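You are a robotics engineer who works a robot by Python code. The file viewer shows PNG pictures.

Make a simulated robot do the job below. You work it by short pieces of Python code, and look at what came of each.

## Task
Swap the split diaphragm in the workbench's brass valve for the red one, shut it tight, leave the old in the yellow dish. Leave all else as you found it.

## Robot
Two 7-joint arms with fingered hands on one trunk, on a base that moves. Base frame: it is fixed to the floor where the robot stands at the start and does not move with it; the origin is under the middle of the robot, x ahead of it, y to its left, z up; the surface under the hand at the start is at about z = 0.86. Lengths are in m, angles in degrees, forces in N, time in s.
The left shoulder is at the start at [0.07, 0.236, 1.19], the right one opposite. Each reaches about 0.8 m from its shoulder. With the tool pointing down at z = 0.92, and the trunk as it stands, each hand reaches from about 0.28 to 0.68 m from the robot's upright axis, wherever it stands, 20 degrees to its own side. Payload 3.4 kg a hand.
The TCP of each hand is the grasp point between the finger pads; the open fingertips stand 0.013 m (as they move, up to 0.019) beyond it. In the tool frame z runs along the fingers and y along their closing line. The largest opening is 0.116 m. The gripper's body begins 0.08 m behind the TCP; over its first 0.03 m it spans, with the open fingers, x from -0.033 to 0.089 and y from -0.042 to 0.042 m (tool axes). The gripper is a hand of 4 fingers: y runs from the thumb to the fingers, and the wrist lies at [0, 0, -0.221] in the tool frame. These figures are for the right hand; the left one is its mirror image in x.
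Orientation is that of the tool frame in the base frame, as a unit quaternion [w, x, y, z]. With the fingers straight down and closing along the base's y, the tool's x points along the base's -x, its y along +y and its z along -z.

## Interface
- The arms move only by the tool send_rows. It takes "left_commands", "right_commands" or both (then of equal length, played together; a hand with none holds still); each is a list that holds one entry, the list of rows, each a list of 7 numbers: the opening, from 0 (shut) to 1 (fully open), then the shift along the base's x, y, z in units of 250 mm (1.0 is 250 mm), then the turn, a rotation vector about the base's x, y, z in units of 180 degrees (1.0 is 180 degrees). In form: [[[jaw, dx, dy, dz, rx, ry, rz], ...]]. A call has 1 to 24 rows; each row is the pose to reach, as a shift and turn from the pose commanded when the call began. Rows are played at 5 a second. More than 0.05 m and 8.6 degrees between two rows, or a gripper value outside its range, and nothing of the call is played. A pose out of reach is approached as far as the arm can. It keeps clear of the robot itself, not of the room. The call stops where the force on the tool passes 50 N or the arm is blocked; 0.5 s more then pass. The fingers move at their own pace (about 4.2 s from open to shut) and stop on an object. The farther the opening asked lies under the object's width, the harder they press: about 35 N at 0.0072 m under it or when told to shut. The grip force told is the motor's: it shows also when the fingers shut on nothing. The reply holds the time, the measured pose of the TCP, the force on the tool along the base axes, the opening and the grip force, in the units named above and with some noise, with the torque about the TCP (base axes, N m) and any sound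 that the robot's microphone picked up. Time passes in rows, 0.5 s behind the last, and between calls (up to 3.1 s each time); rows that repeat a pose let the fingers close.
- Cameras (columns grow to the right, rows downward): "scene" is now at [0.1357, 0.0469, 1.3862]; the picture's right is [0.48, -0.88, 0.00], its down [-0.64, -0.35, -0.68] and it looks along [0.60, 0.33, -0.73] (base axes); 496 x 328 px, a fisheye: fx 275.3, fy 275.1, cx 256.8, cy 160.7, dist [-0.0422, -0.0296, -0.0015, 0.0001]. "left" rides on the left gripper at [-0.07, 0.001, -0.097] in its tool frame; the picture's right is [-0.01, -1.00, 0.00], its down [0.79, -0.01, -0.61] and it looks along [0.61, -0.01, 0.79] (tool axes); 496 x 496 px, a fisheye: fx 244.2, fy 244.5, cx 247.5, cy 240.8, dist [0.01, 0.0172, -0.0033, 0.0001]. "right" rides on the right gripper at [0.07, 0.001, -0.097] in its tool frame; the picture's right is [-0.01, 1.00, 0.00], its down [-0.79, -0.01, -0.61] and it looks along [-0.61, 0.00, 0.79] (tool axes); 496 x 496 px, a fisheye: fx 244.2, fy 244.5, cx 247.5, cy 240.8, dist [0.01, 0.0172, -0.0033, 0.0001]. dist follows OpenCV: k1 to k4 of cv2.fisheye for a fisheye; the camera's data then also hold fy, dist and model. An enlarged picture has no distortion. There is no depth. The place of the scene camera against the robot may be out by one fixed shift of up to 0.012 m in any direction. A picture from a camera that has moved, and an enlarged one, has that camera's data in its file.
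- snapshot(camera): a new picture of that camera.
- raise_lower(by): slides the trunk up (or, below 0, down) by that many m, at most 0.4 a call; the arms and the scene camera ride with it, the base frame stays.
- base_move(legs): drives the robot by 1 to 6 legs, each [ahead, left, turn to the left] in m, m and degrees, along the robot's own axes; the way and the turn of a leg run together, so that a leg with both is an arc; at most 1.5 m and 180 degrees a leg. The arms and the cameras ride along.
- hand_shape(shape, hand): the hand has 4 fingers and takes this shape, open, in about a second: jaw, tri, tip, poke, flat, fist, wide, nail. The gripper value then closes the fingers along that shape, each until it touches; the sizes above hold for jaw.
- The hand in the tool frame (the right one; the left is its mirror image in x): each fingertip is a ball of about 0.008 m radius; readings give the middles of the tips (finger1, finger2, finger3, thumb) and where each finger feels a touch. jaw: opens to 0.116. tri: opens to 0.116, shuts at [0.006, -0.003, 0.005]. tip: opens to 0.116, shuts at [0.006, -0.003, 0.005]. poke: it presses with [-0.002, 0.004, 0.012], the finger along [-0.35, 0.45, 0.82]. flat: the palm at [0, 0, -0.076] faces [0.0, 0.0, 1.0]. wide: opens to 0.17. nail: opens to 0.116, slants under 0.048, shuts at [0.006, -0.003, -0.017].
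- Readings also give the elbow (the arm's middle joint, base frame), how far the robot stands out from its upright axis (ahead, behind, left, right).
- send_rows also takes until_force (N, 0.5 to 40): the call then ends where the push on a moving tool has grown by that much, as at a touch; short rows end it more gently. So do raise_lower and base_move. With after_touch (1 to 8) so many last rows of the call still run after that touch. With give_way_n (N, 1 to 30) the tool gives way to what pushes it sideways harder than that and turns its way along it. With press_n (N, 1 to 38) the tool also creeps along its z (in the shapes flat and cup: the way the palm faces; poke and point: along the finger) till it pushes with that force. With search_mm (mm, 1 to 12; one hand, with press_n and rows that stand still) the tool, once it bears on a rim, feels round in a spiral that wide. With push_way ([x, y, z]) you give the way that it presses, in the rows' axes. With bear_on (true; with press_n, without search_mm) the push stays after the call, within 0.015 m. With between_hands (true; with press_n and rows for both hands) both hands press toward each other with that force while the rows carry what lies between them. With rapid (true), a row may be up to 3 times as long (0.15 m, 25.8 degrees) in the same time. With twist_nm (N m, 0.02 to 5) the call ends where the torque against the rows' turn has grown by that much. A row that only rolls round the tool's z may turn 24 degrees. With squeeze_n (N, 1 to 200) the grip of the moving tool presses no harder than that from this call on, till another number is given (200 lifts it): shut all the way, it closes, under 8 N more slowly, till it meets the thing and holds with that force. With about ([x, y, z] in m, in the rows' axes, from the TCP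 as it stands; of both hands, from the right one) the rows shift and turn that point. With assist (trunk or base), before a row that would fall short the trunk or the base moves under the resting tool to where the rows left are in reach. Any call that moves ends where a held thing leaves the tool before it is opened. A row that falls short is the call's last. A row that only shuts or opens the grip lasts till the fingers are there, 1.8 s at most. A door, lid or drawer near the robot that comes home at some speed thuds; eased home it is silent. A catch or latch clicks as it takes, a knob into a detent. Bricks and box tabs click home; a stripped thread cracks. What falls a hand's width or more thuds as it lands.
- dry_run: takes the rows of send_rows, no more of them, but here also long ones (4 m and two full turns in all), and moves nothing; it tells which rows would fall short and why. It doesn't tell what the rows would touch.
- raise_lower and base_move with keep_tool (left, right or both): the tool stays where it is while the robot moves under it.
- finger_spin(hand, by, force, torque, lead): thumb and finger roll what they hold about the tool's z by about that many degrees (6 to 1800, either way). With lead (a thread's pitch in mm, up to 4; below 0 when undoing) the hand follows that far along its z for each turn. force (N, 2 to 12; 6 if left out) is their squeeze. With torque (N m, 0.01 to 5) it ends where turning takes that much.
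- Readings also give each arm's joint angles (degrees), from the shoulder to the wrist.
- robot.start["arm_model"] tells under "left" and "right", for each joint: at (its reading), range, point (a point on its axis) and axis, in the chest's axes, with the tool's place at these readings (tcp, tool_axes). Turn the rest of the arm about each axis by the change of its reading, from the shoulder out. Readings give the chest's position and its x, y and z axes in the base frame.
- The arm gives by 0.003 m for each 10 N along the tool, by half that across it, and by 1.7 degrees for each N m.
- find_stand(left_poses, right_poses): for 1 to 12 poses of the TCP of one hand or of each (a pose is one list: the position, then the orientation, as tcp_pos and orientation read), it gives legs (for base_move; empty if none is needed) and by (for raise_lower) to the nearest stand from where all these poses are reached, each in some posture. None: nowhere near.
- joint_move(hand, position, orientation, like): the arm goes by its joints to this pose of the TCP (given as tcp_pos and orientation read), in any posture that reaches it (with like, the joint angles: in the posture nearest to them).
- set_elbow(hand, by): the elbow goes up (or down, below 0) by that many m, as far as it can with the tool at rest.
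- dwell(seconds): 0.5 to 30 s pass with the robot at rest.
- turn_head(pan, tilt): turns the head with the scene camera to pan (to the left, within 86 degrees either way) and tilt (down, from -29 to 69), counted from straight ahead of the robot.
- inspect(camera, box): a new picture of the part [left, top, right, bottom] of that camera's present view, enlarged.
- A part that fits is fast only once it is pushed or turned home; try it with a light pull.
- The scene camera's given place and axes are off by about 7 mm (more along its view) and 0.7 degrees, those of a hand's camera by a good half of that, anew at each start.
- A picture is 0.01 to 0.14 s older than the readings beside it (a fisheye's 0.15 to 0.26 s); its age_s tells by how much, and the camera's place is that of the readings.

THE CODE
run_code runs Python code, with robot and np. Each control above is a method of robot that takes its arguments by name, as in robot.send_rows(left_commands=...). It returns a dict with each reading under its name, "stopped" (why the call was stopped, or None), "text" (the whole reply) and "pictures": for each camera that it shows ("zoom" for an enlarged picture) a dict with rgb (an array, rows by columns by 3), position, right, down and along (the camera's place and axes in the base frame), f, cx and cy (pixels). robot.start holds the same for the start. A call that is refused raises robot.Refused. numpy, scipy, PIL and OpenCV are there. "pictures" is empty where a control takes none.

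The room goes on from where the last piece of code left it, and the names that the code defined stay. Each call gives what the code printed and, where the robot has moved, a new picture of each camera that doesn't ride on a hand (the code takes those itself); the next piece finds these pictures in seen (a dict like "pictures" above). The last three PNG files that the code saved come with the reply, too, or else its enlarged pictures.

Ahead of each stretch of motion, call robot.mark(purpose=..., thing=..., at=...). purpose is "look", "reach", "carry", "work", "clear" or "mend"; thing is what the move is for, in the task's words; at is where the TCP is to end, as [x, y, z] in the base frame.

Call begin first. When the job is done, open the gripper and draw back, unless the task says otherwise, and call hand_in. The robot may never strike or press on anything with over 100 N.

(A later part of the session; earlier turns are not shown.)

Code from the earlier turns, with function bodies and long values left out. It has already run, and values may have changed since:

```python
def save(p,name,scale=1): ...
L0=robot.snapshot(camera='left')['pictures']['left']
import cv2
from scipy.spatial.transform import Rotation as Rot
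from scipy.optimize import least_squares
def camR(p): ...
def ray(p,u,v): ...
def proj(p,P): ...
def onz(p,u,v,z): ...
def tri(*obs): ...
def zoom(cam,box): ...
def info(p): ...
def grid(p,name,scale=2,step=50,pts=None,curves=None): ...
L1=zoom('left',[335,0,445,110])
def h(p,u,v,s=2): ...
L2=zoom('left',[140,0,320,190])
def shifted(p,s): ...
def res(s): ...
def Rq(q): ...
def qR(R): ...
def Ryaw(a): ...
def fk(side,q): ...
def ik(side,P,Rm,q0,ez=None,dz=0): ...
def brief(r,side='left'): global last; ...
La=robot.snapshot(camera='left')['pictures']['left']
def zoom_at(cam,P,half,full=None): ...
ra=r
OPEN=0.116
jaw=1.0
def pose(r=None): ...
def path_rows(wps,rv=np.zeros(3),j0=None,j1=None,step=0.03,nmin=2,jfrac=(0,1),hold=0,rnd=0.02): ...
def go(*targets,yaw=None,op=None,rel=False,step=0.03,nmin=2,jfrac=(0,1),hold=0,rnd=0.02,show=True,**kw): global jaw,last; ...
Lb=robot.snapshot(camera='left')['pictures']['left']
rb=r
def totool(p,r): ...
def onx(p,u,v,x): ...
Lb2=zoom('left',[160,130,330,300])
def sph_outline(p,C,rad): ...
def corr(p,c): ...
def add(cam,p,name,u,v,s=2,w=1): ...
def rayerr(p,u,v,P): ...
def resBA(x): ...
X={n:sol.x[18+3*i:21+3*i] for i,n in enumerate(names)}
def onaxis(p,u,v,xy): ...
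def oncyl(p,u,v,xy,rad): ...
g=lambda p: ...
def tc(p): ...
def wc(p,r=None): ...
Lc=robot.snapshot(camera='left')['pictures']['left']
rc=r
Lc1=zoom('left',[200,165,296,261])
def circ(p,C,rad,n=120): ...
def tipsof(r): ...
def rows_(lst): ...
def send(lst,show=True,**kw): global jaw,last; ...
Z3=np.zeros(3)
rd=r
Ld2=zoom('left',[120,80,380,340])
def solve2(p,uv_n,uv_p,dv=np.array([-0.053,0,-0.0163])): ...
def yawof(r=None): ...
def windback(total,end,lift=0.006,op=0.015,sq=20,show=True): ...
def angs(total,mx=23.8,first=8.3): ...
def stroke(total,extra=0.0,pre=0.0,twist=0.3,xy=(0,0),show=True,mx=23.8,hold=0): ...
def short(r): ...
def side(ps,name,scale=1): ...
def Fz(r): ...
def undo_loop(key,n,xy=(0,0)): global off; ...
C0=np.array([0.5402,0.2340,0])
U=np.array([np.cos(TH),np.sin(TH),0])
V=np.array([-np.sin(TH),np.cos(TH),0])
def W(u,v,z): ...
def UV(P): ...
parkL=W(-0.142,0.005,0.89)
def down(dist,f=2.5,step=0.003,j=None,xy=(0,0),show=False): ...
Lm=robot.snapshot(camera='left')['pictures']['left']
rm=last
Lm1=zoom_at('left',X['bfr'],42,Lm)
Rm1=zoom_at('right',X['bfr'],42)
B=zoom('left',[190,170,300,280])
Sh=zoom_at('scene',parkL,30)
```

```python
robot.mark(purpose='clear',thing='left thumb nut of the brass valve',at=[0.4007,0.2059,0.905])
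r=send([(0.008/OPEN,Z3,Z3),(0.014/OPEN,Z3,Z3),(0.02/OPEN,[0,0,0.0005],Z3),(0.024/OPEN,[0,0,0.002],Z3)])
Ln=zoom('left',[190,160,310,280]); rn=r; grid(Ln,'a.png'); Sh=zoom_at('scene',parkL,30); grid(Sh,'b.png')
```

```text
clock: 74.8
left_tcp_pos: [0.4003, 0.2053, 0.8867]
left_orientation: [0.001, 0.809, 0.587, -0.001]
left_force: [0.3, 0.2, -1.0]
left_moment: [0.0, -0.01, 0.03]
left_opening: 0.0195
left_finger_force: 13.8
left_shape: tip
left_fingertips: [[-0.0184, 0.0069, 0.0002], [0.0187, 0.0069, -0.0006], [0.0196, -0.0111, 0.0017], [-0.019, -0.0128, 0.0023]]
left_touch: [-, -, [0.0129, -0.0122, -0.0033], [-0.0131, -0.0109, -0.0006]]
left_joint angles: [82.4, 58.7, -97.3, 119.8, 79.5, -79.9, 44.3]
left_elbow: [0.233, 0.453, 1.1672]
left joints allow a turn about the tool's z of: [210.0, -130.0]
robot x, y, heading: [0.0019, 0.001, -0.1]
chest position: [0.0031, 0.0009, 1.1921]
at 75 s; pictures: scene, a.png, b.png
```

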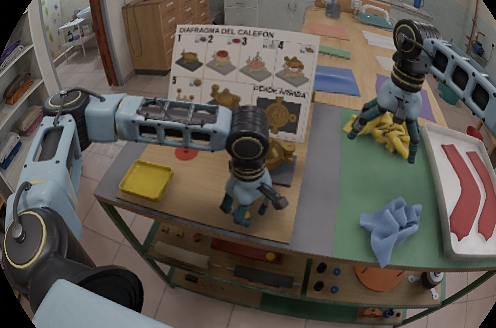

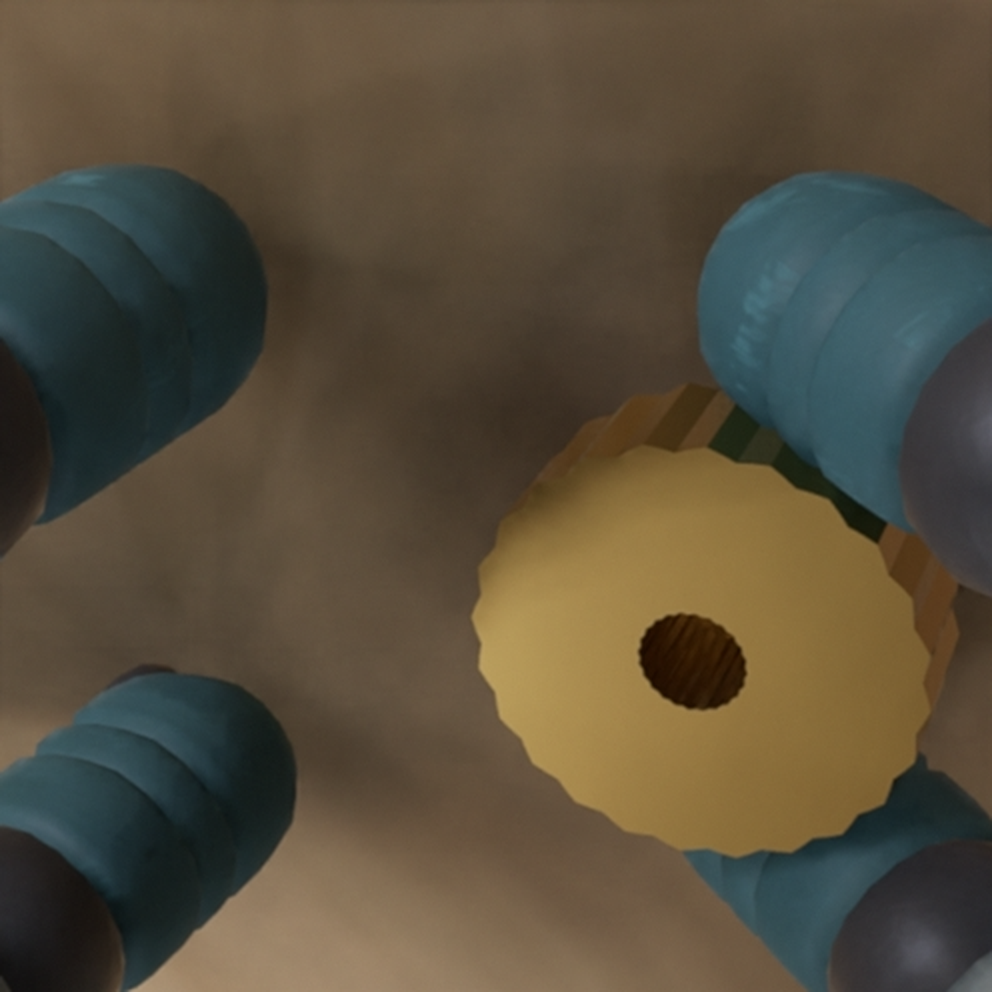

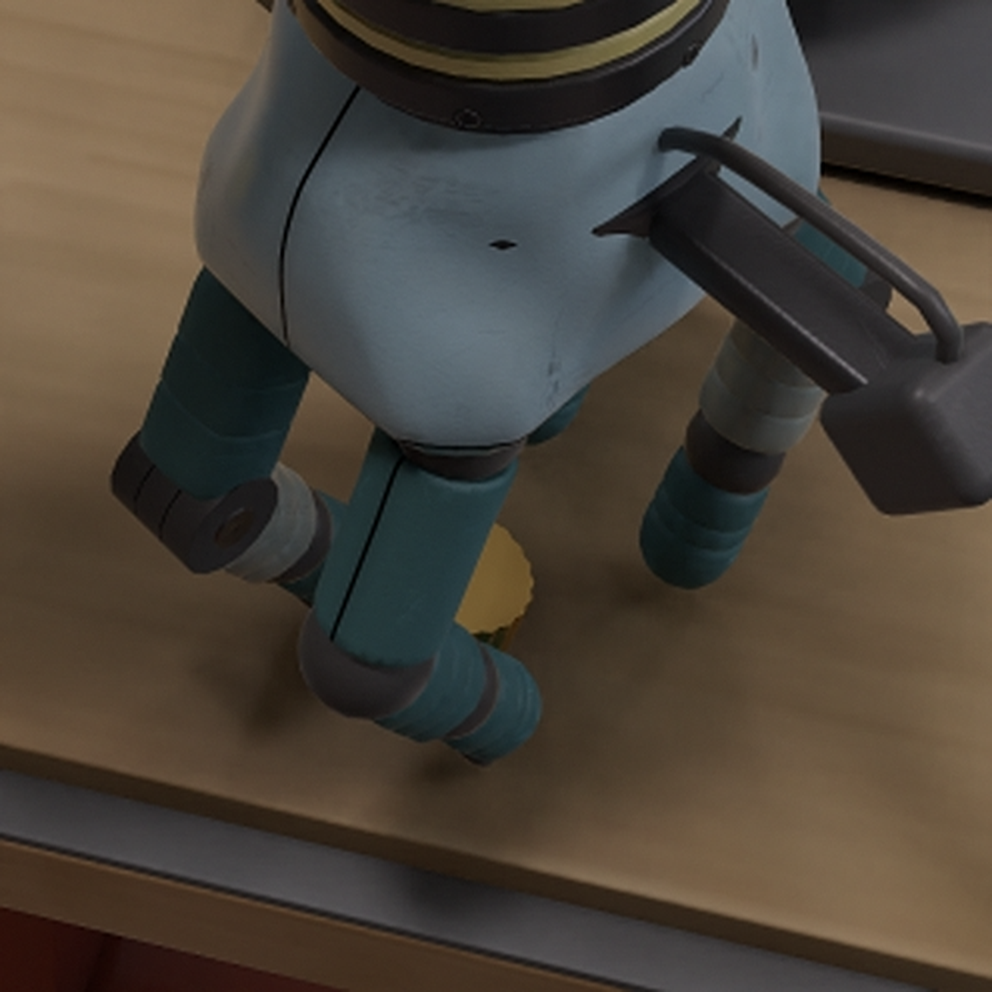

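```python
r=robot.dwell(seconds=0.5); brief(r)
Lo=zoom('left',[190,160,310,280]); ro=r; grid(Lo,'a.png'); Sh=zoom_at('scene',parkL,30); grid(Sh,'b.png')
```

```text
clock: 75.3
left_tcp_pos: [0.4003, 0.2054, 0.8867]
left_orientation: [0.001, 0.809, 0.587, -0.002]
left_force: [-0.9, 0.1, -0.4]
left_mean force: [0.12, 0.13, -0.39]
left_moment: [0.04, 0.0, -0.01]
left_opening: 0.0131
left_finger_force: 2.7
left_shape: tip
left_fingertips: [[-0.0189, 0.0046, 0.0013], [0.0188, 0.0047, 0.0012], [0.0188, -0.0099, 0.0018], [-0.0183, -0.0106, 0.0019]]
left_touch: [[-0.0143, -0.001, -0.0002], -, [0.0135, -0.0098, -0.0017], [-0.0131, -0.0097, -0.0002]]
left_joint angles: [82.4, 58.7, -97.3, 119.8, 79.5, -79.9, 44.2]
left_elbow: [0.233, 0.453, 1.1672]
robot x, y, heading: [0.0019, 0.001, -0.1]
chest position: [0.0031, 0.0009, 1.1921]
at 75 s; pictures: scene, a.png, b.png
```

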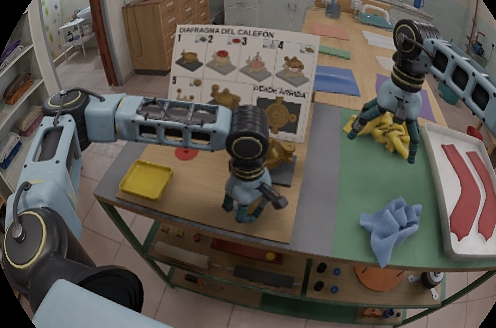

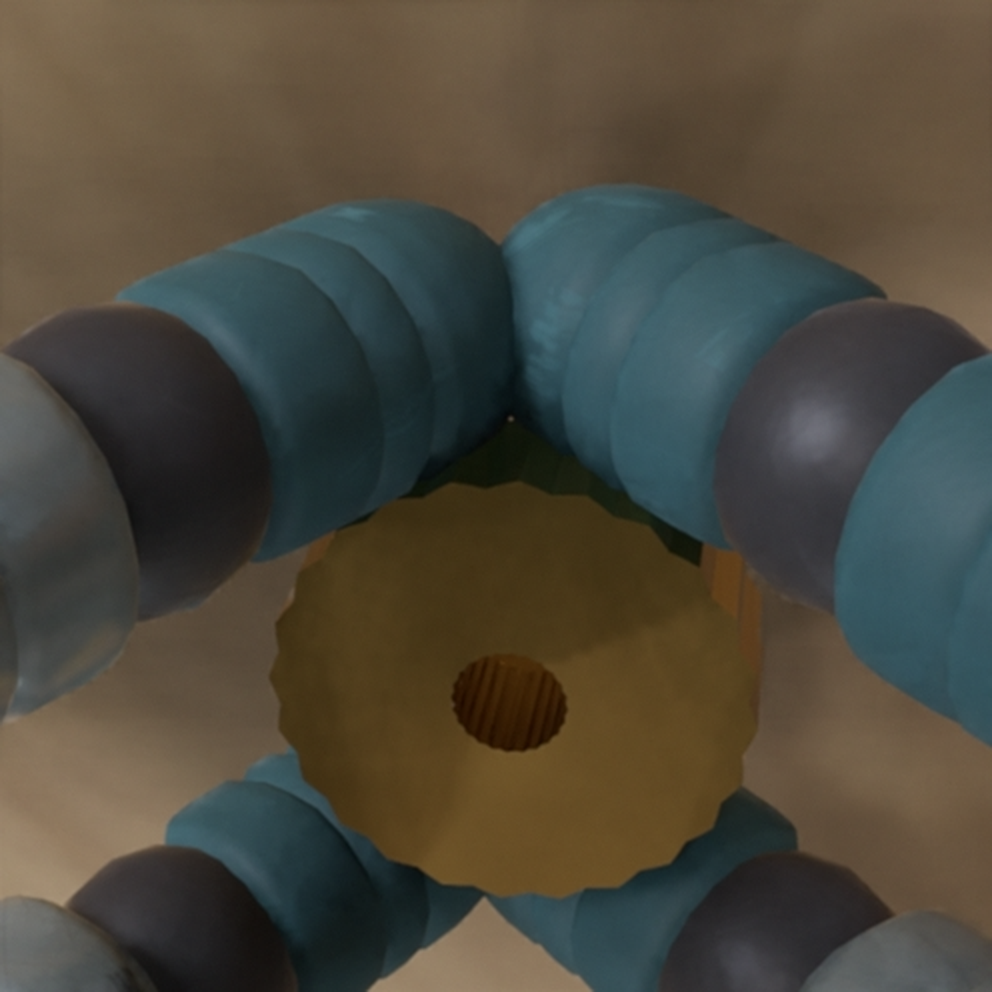

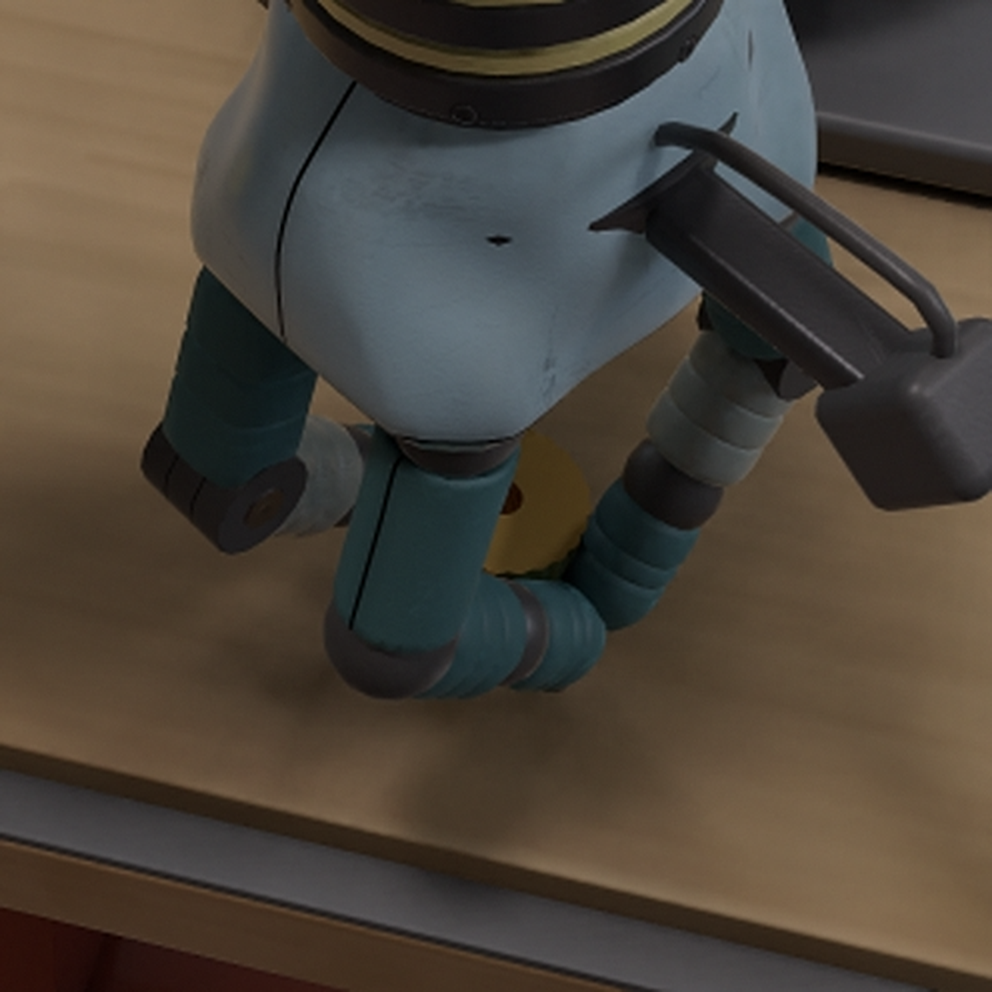

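```python
def ortho(p,z,u0,u1,v0,v1,res=0.00025):
    # top view in valve axes: picture up = +u (back), picture left = +v
    us=np.arange(u1,u0,-res);vs=np.arange(v1,v0,-res)
    P=C0+us[:,None,None]*U+vs[None,:,None]*V+np.array([0,0,z])
    uv=proj(p,P).astype(np.float32)
    return cv2.remap(np.asarray(p['rgb']).astype(np.uint8),uv[...,0],uv[...,1],cv2.INTER_CUBIC),us,vs
for z in (0.858,0.862,0.866,0.870):
    out=[]
    for p,rr in ((L0,robot.start),(La,ra),(Lb,rb),(Lc,rc),(Lm,rm)):
        im,us,vs=ortho(wc(p,rr),z,-0.205,-0.17,-0.06,-0.01)
        s=(im[...,0].astype(float)-im[...,2]).mean(1); mid=(s[:15].mean()+s.min())/2
        out.append(round(float(us[np.argmax(s<mid)]),4))
    print(z,out)
for z in (0.862,0.866,0.870):
    out=[]
    for p,rr in ((L2,robot.start),(La,ra),(Lb2,rb),(Ld2,rd)):
        im,us,vs=ortho(wc(p,rr),z,-0.05,0.055,0.17,0.27)
        f=im.astype(float); m=(f[...,0]>1.9*f[...,1]+5)
        ii,jj=np.nonzero(m); out.append((round(us[ii].mean(),4),round(vs[jj].mean(),4),round(np.sqrt(m.sum()/np.pi)*0.00025,4)))
    print(z,np.array(out).tolist())
```

```text
0.858 [-0.1905, -0.1938, -0.191, -0.1933, -0.1908]
0.862 [-0.189, -0.1913, -0.1878, -0.1893, -0.1905]
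0.866 [-0.1878, -0.1888, -0.1848, -0.1853, -0.19]
0.87 [-0.1863, -0.186, -0.1815, -0.1813, -0.1898]
0.862 [[0.0052, 0.2217, 0.034], [0.0035, 0.2242, 0.0332], [0.0056, 0.2268, 0.0351], [0.0038, 0.2321, 0.0358]]
0.866 [[0.0044, 0.2216, 0.0336], [0.0034, 0.2212, 0.0328], [0.0056, 0.2228, 0.0345], [0.0037, 0.227, 0.0351]]
0.87 [[0.0037, 0.2216, 0.0332], [0.0034, 0.2181, 0.0323], [0.0055, 0.2187, 0.0339], [0.0036, 0.2218, 0.0343]]
at 75 s; pictures: none, as the robot has not moved
```

```python
robot.mark(purpose='mend',thing='left thumb nut, stuck between two fingers',at=[0.4003,0.2054,0.888])
ax=pose()[1].apply([1,0,0])
j=0.042/OPEN
r=send([(j,[0,0,-0.002],-3*ax),(j,[0,0,-0.002],-6*ax),(j,[0,0,-0.001],-9*ax),(j,[0,0,0.0],-11*ax),(j,[0,0,0.001],-12*ax),(j,[0,0,0.0012],-12*ax)])
Lp=zoom('left',[175,140,335,300]); rp=r; grid(Lp,'a.png'); Sh=zoom_at('scene',parkL,30); grid(Sh,'b.png')
```

```text
clock: 77.2
left_tcp_pos: [0.4016, 0.2047, 0.8873]
left_orientation: [0.088, 0.804, 0.584, 0.06]
left_force: [-1.1, 0.8, 0.8]
left_moment: [0.04, -0.03, 0.02]
left_opening: 0.0303
left_finger_force: 0.9
left_shape: tip
left_fingertips: [[-0.0192, 0.0147, 0.0007], [0.0187, 0.0152, 0.0013], [0.0188, -0.016, 0.0023], [-0.0194, -0.0212, 0.0025]]
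left_touch: [-, -, [0.0114, -0.0176, -0.003], [-0.0133, -0.0179, 0.0007]]
left_joint angles: [80.2, 66.8, -97.8, 129.9, 66.8, -71.2, 49.0]
left_elbow: [0.1989, 0.4776, 1.1644]
left joints allow a turn about the tool's z of: [220.0, -120.0]
robot x, y, heading: [0.0019, 0.001, -0.1]
chest position: [0.0032, 0.0011, 1.192]
at 77 s; pictures: scene, a.png, b.png
```

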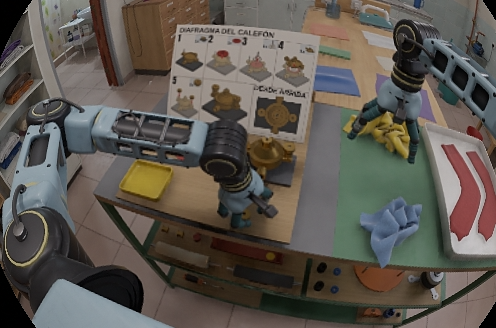

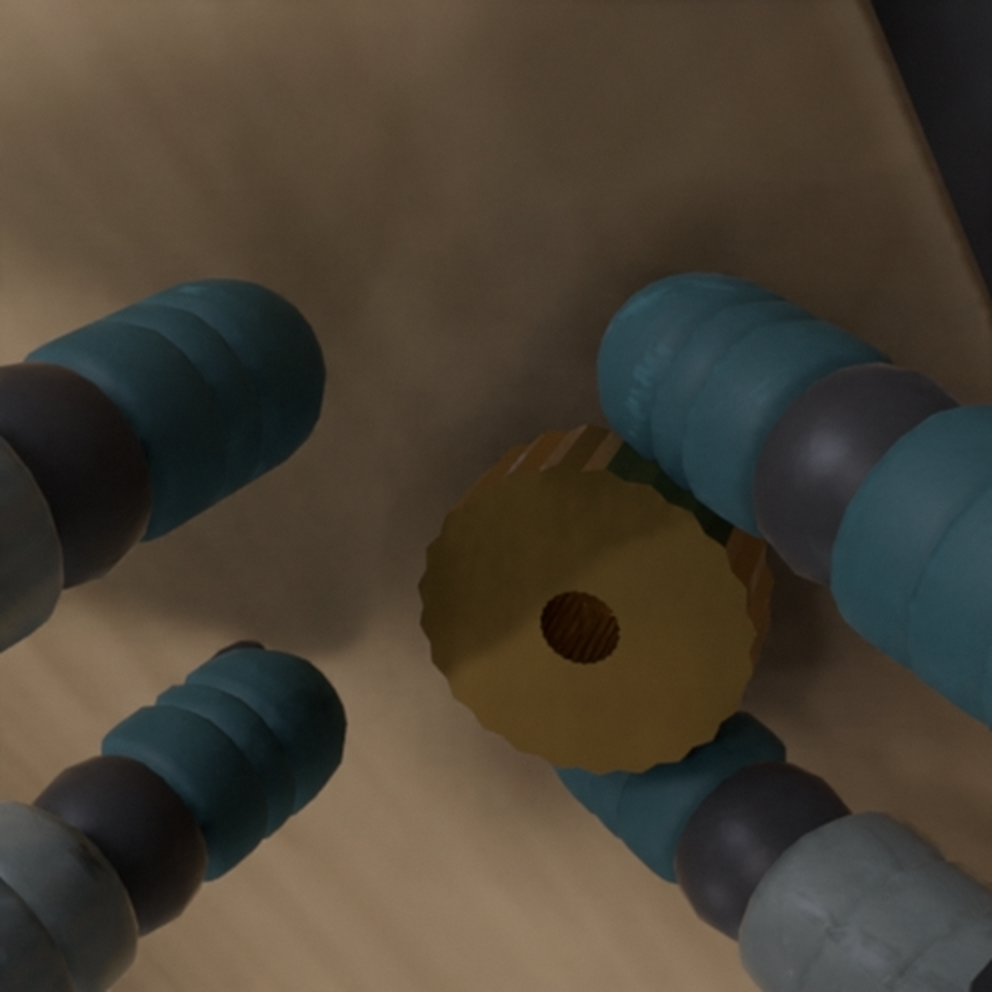

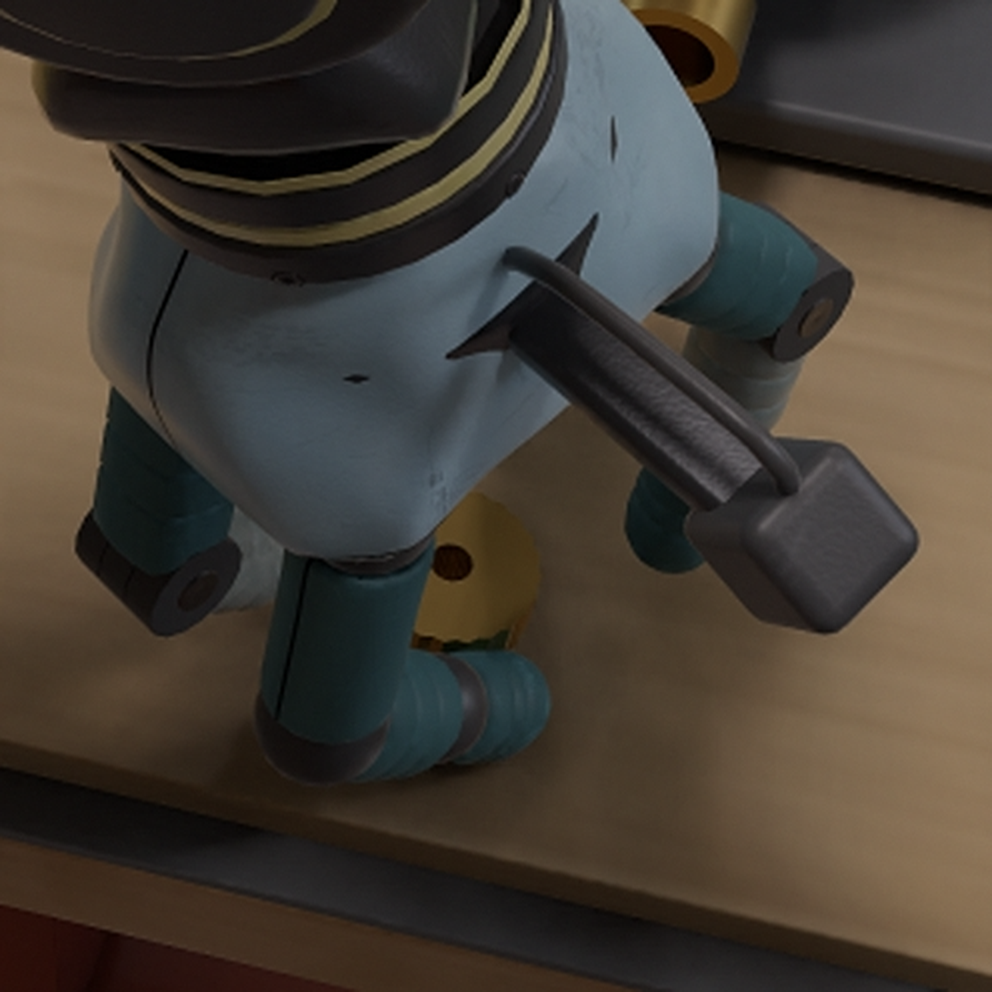

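```python
r=robot.dwell(seconds=2); brief(r)
Lq=zoom('left',[175,140,335,300]); rq=r; grid(Lq,'a.png')
```

```text
clock: 79.2
left_tcp_pos: [0.4016, 0.2045, 0.8879]
left_orientation: [0.087, 0.805, 0.585, 0.059]
left_force: [1.1, -1.2, 2.3]
left_mean force: [0.9, -0.48, 2.01]
left_moment: [0.0, 0.03, 0.0]
left_opening: 0.0395
left_finger_force: 0.7
left_shape: tip
left_fingertips: [[-0.0197, 0.0281, 0.0042], [0.0191, 0.0273, 0.0042], [0.0195, -0.0265, 0.004], [-0.0192, -0.0268, 0.0048]]
left_touch: [-, -, [0.0148, -0.026, 0.004], [-0.0133, -0.0258, 0.0075]]
left_joint angles: [80.3, 66.8, -97.7, 129.9, 67.1, -71.3, 48.9]
left_elbow: [0.1989, 0.4776, 1.1644]
robot x, y, heading: [0.0019, 0.001, -0.1]
chest position: [0.0029, 0.0007, 1.1921]
at 79 s; pictures: scene, a.png
```

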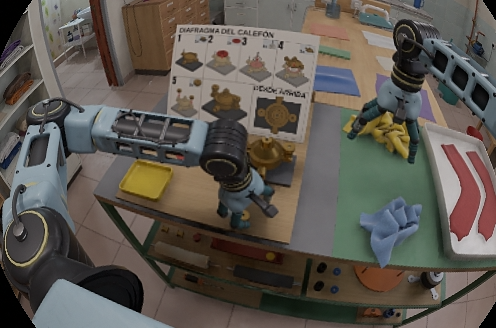

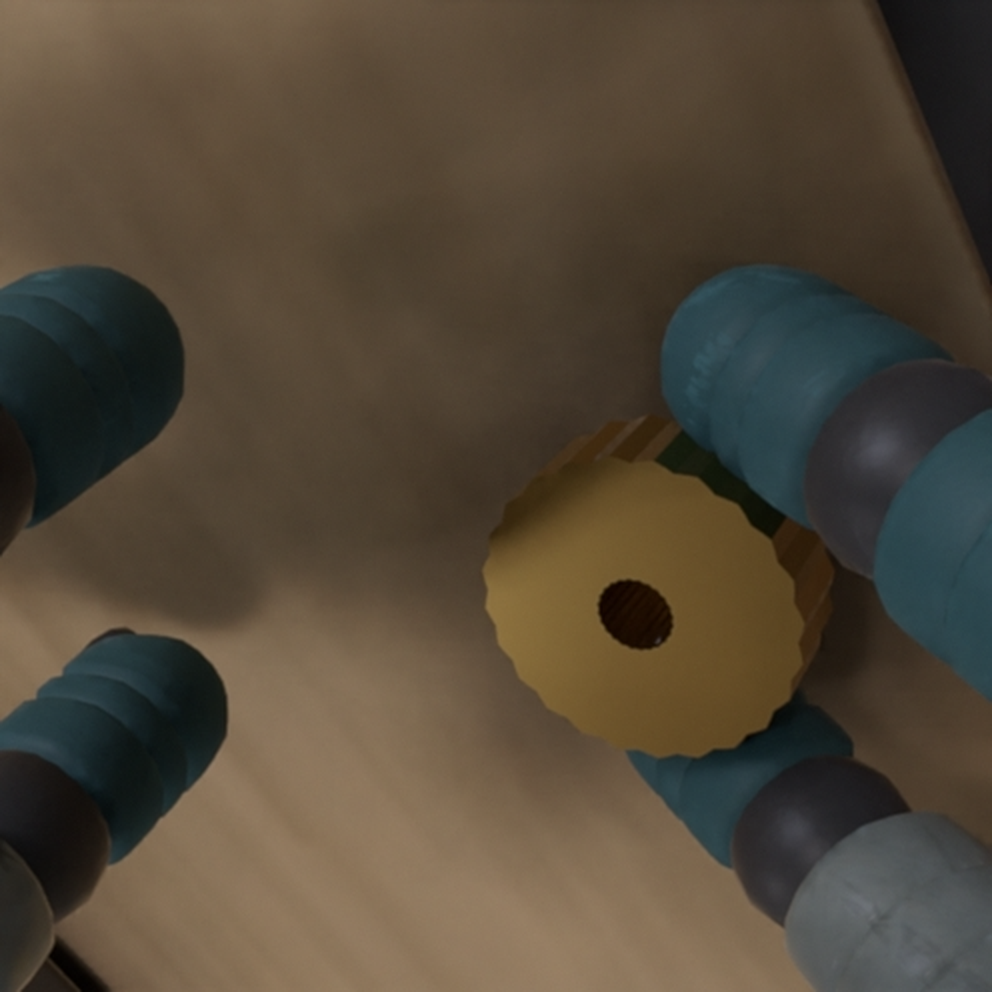

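```python
robot.mark(purpose='mend',thing='left thumb nut, back onto its stud to grip it anew',at=[0.527,0.285,0.965])
r=send([(0,[0,0,0.002],2*ax),(0,[0,0,0.003],4*ax),(0,[0,0,0.003],6*ax),(0,[0,0,0.003],8*ax),(0,[0,0,0.003],10*ax),(0,[0,0,0.003],11*ax),(0,[0,0,0.004],12*ax),(0,[0,0,0.006],12*ax)],squeeze_n=20)
Lr=zoom('left',[194,184,294,284]); rr_=r; grid(Lr,'a.png')
```

```text
clock: 81.0
left_tcp_pos: [0.4007, 0.205, 0.8921]
left_orientation: [0.004, 0.809, 0.588, -0.001]
left_force: [0.5, 0.0, 0.6]
left_moment: [0.01, -0.02, 0.02]
left_opening: 0.0049
left_finger_force: 20.1
left_shape: tip
left_fingertips: [[-0.0195, -0.0023, 0.0014], [0.0192, 0.0046, 0.0022], [0.0192, -0.0049, 0.0044], [-0.0198, -0.0086, 0.0016]]
left_joint angles: [82.1, 59.4, -95.9, 120.6, 79.8, -80.7, 44.2]
left_elbow: [0.231, 0.4565, 1.1662]
left joints allow a turn about the tool's z of: [210.0, -130.0]
robot x, y, heading: [0.0019, 0.001, -0.1]
chest position: [0.0032, 0.0009, 1.1921]
stopped in row 8 (left hand): the held thing left the tool; the commanded pose is now the measured one
STOPPED: stopped in row 8 (left hand): the held thing left the tool; the commanded pose is now the measured one
at 81 s; pictures: scene, a.png
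```

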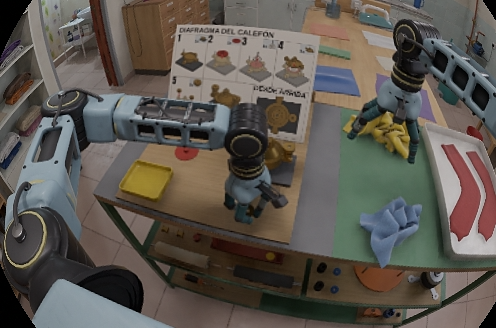

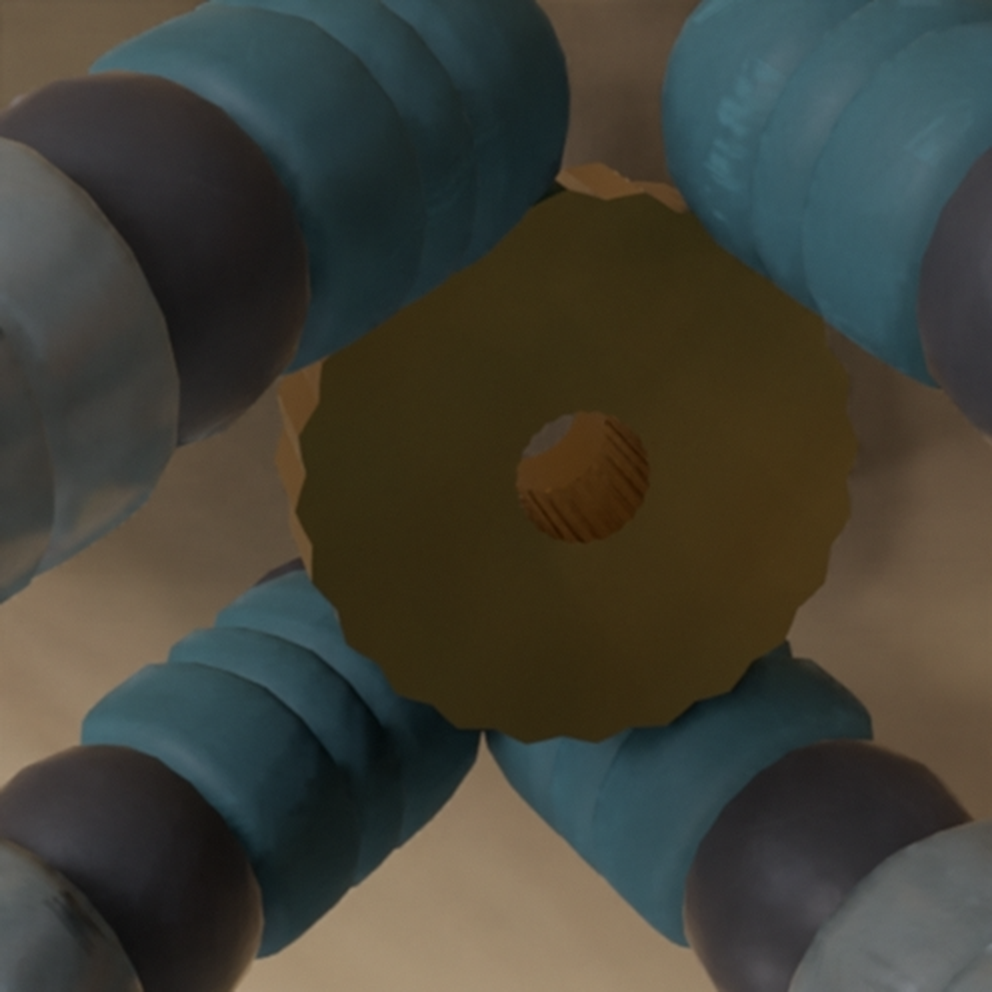

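```python
Ls=zoom('left',[180,150,320,290]); grid(Ls,'a.png'); print(Ls['age_s'],Lr['age_s'])
Sh=zoom_at('scene',parkL,30); grid(Sh,'b.png')
```

```text
0.205 0.205
at 81 s; pictures: a.png, b.png
```

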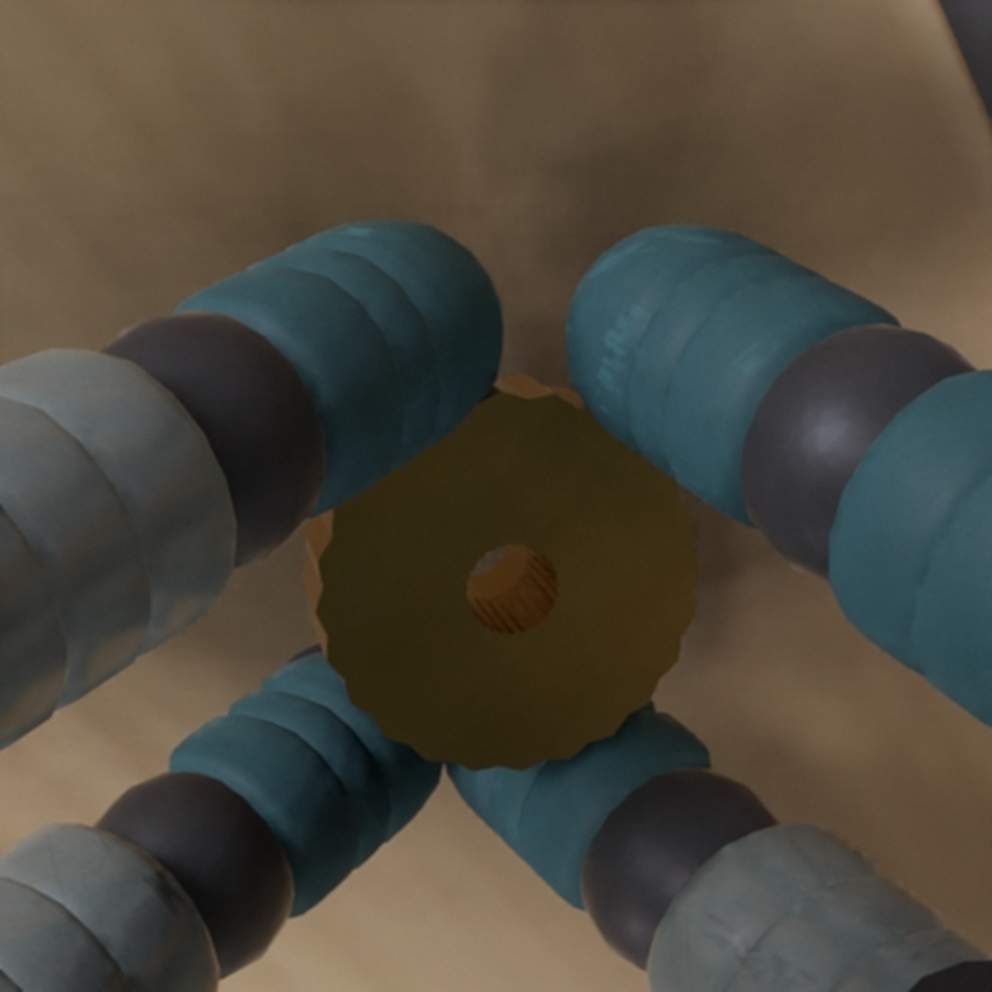

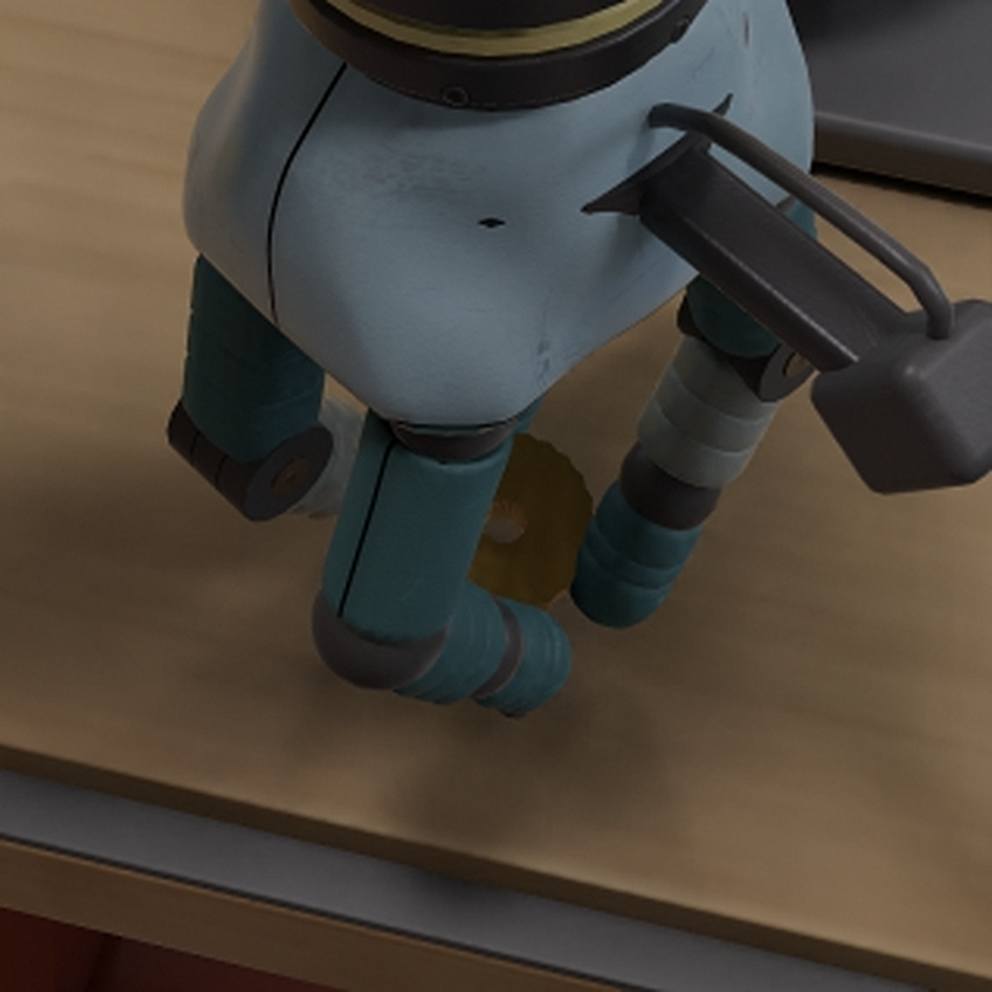

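```python
r=robot.dwell(seconds=0.5); brief(r)
Ls=zoom('left',[180,150,320,290]); rs_=r; grid(Ls,'a.png')
Sh=zoom_at('scene',parkL,30); grid(Sh,'b.png')
```

```text
clock: 81.5
left_tcp_pos: [0.4007, 0.205, 0.8921]
left_orientation: [0.004, 0.809, 0.588, -0.001]
left_force: [0.6, -0.1, 0.0]
left_mean force: [0.18, -0.15, 0.48]
left_moment: [0.0, 0.01, -0.03]
left_opening: 0.0
left_finger_force: 0.0
left_shape: tip
left_fingertips: [[-0.0185, 0.0014, 0.0033], [0.0191, 0.0064, 0.0051], [0.019, -0.008, 0.0051], [-0.0192, -0.0081, 0.0034]]
left_touch: [[-0.0125, -0.0005, 0.003], -, [0.0134, -0.0072, 0.0041], [-0.0124, -0.0103, -0.0001]]
left_joint angles: [82.1, 59.4, -95.9, 120.6, 79.8, -80.7, 44.2]
left_elbow: [0.231, 0.4565, 1.1662]
robot x, y, heading: [0.0019, 0.001, -0.1]
chest position: [0.0032, 0.0009, 1.1921]
at 82 s; pictures: scene, a.png, b.png
```

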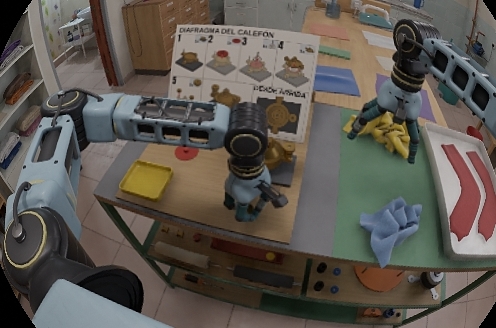

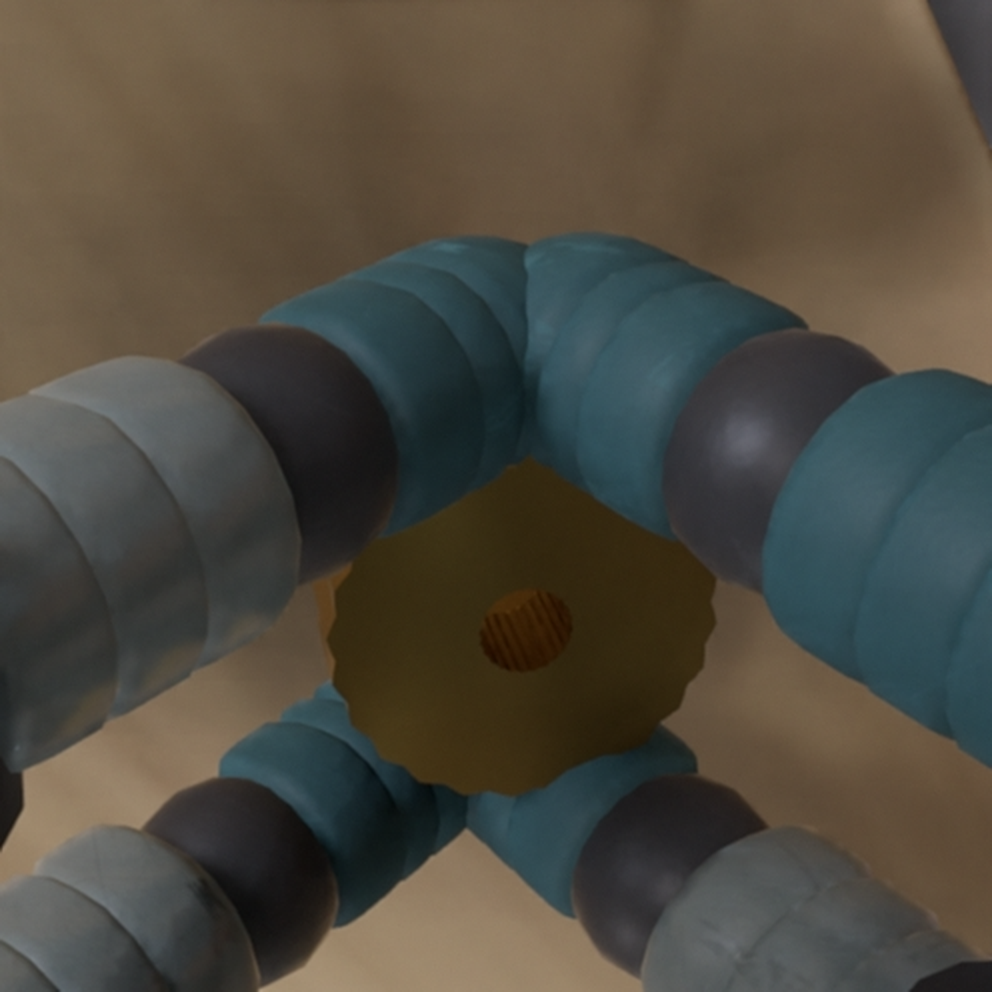

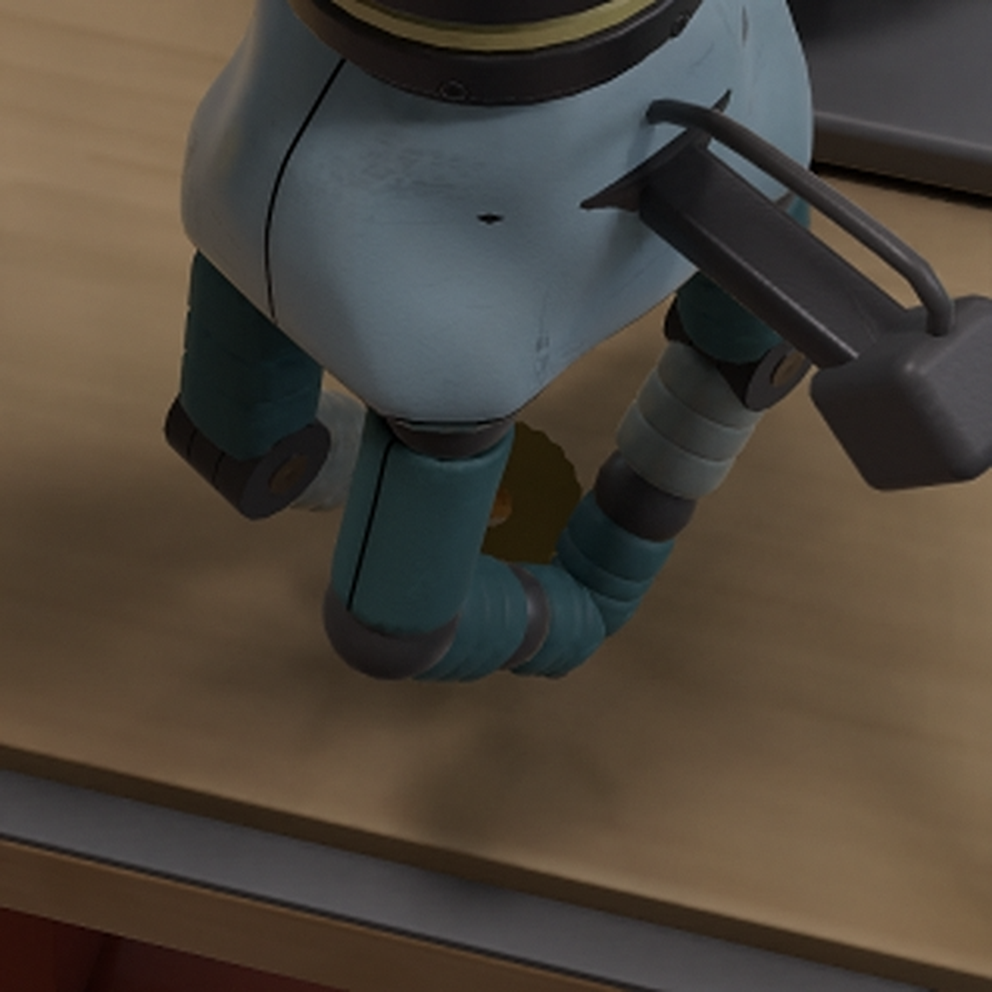

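```python
RN=0.01435
def nutpose(p,ridges,centre,s=2,RN=RN):
    q=tc(p); R_=np.array([h(p,*uv,s)[1:] for uv in ridges]); c_=np.array(h(p,*centre,s)[1:])
    o=q['position']; D=np.array([ray(q,*uv)[1] for uv in R_])
    def plane(x):
        M=Rot.from_rotvec([x[3],x[4],0]).as_matrix(); n=M[:,2]
        P=o+D*(((x[:3]-o)@n)/(D@n))[:,None]; return (P-x[:3])@M
    f=lambda x:np.r_[(np.linalg.norm(plane(x)[:,:2],axis=1)-RN)*1e4,proj(q,x[:3])-c_,x[3:5]*0.3]
    x=least_squares(f,np.r_[onz(q,*c_,0),0,0],x_scale=[1e-3]*3+[.05]*2).x
    Pp=plane(x); a=np.arctan2(Pp[:,1],Pp[:,0]); ph=np.angle(np.exp(24j*a).mean())/24; k=np.round((a-ph)/(np.pi/12))
    def f2(y):
        M=Rot.from_rotvec([y[3],y[4],0]).as_matrix(); t=y[5]+k*np.pi/12
        P=y[:3]+RN*np.stack([np.cos(t),np.sin(t),0*t],1)@M.T
        return np.r_[(proj(q,P)-R_).ravel(),proj(q,y[:3])-c_]
    s2=least_squares(f2,np.r_[x,ph],x_scale=[1e-3]*3+[.05]*3); y=s2.x
    n=Rot.from_rotvec([y[3],y[4],0]).apply([0,0,1])
    print('top',y[:3],'axis down',n,'tilt %.1f'%np.degrees(np.arccos(n[2])),'rms %.2f'%np.sqrt((s2.fun**2).mean()))
    return y[:3],n
nutpose(Ls,[(327,640),(333,683),(347,722),(377,758),(416,780),(463,793),(513,795),(716,622),(716,580),(704,664),(335,598)],(526,629))
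nutpose(Lc1,[(497,411),(578,420),(657,448),(765,548),(791,610),(795,676),(780,737),(498,903),(425,895),(570,895),(215,736),(199,675),(203,610),(229,548),(338,448),(414,420)],(497,674))
r=go(W(-0.125,0.04,0.905),yaw=-95,nmin=6)
Lt1=zoom('left',[180,150,320,290]); grid(Lt1,'a.png')
```

```text
top [-0.0008 -0.0044 -0.005 ] axis down [0.0948 0.2201 0.9709] tilt 13.9 rms 0.97
top [-0.003  -0.0011 -0.0013] axis down [-0.0033  0.0085  1.    ] tilt 0.5 rms 0.28
clock: 83.3
left_tcp_pos: [0.4093, 0.2432, 0.9052]
left_orientation: [-0.003, 0.738, 0.675, -0.001]
left_force: [0.5, -0.4, -0.7]
left_moment: [-0.04, -0.01, -0.03]
left_opening: 0.0
left_finger_force: 19.7
left_shape: tip
left_fingertips: [[-0.0187, 0.0028, 0.0047], [0.0185, 0.004, 0.0041], [0.019, -0.0058, 0.0045], [-0.0197, -0.0045, 0.002]]
left_joint angles: [82.7, 64.8, -94.0, 119.4, 81.8, -82.5, 50.0]
left_elbow: [0.2106, 0.4685, 1.1738]
left joints allow a turn about the tool's z of: [220.0, -120.0]
robot x, y, heading: [0.0019, 0.001, -0.1]
chest position: [0.0031, 0.0011, 1.1921]
at 83 s; pictures: scene, a.png
```

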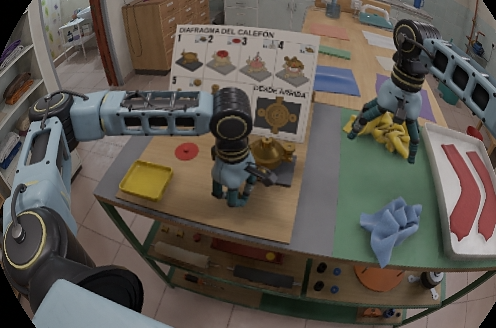

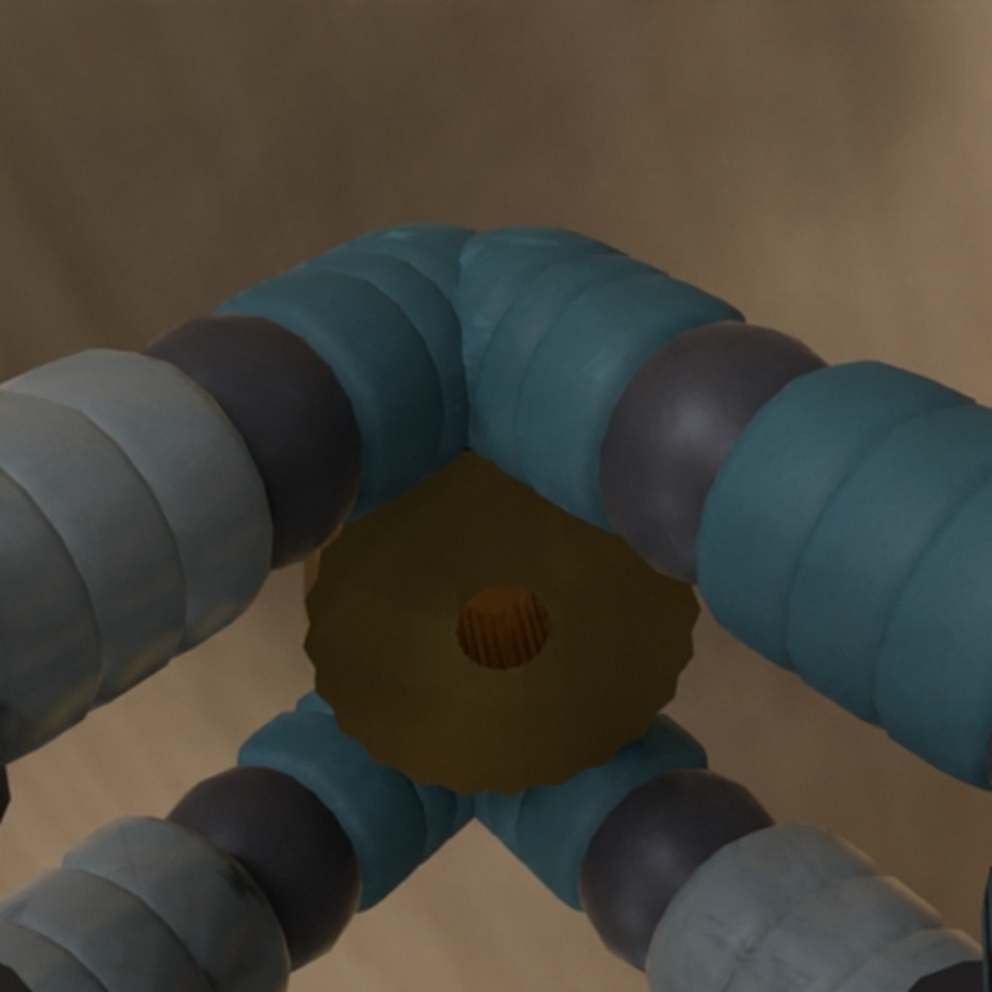

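```python
ntop,nax=nutpose(Lt1,[(304,603),(304,646),(316,688),(337,730),(370,763),(412,783),(460,794),(510,795),(556,784),(598,765),(674,698),(693,654),(700,611),(321,560)],(503,627))
def goR(wps,Rt,op=None,step=0.03,nmin=2,jfrac=(0,1),hold=0,rnd=0.02,show=False,rel=False,**kw):
    global jaw,last
    p,R=pose(); rv=np.zeros(3) if Rt is None else (Rt*R.inv()).as_rotvec()
    j1=jaw if op is None else op/OPEN
    rows=path_rows([np.array(t,float)-(0 if rel else p) for t in wps],rv,jaw,j1,step,nmin,jfrac,hold,rnd)
    r=robot.send_rows(left_commands=[rows],**kw); jaw=j1; last=r
    brief(r) if show else short(r)
    return r
def level(R0,nax):
    a=R0.apply(nax); c=np.cross(a,[0,0,-1]); return Rot.from_rotvec(c/np.linalg.norm(c)*np.arcsin(np.linalg.norm(c)))*R0
NH=0.016
studL=np.array([0.5270,0.2850,0.9535])
Rt=level(Ryaw(-76),nax)
tgt=studL+[0,0,0.008]-Rt.apply(ntop+NH*nax); print(tgt)
r=goR([W(-0.10,0.053,0.983),tgt+[-0.01,0,0.008],tgt],Rt,step=0.018,rnd=0.04,hold=1)
Lu=zoom('left',[180,150,320,290]); ru=r; grid(Lu,'a.png')
Lu2=zoom('left',[150,40,350,240]); grid(Lu2,'b.png')
Su=zoom_at('scene',[0.527,0.286,0.96],20); Ru=zoom('right',[446,130,496,180]); side([Su,Ru],'c.png',2)
```

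```text
top [-0.0007 -0.0028 -0.0048] axis down [0.1285 0.1408 0.9817] tilt 11.0 rms 0.93
[0.529  0.2856 0.9723]
86.7 [0.5274 0.2843 0.9715] yaw -75.5 j7 41.5 F [0.0, 0.4, -1.0] M [0.0, 0.0, -0.01] op 0.0 19.3 stop: None []
at 87 s; pictures: scene, a.png, b.png, c.png
```

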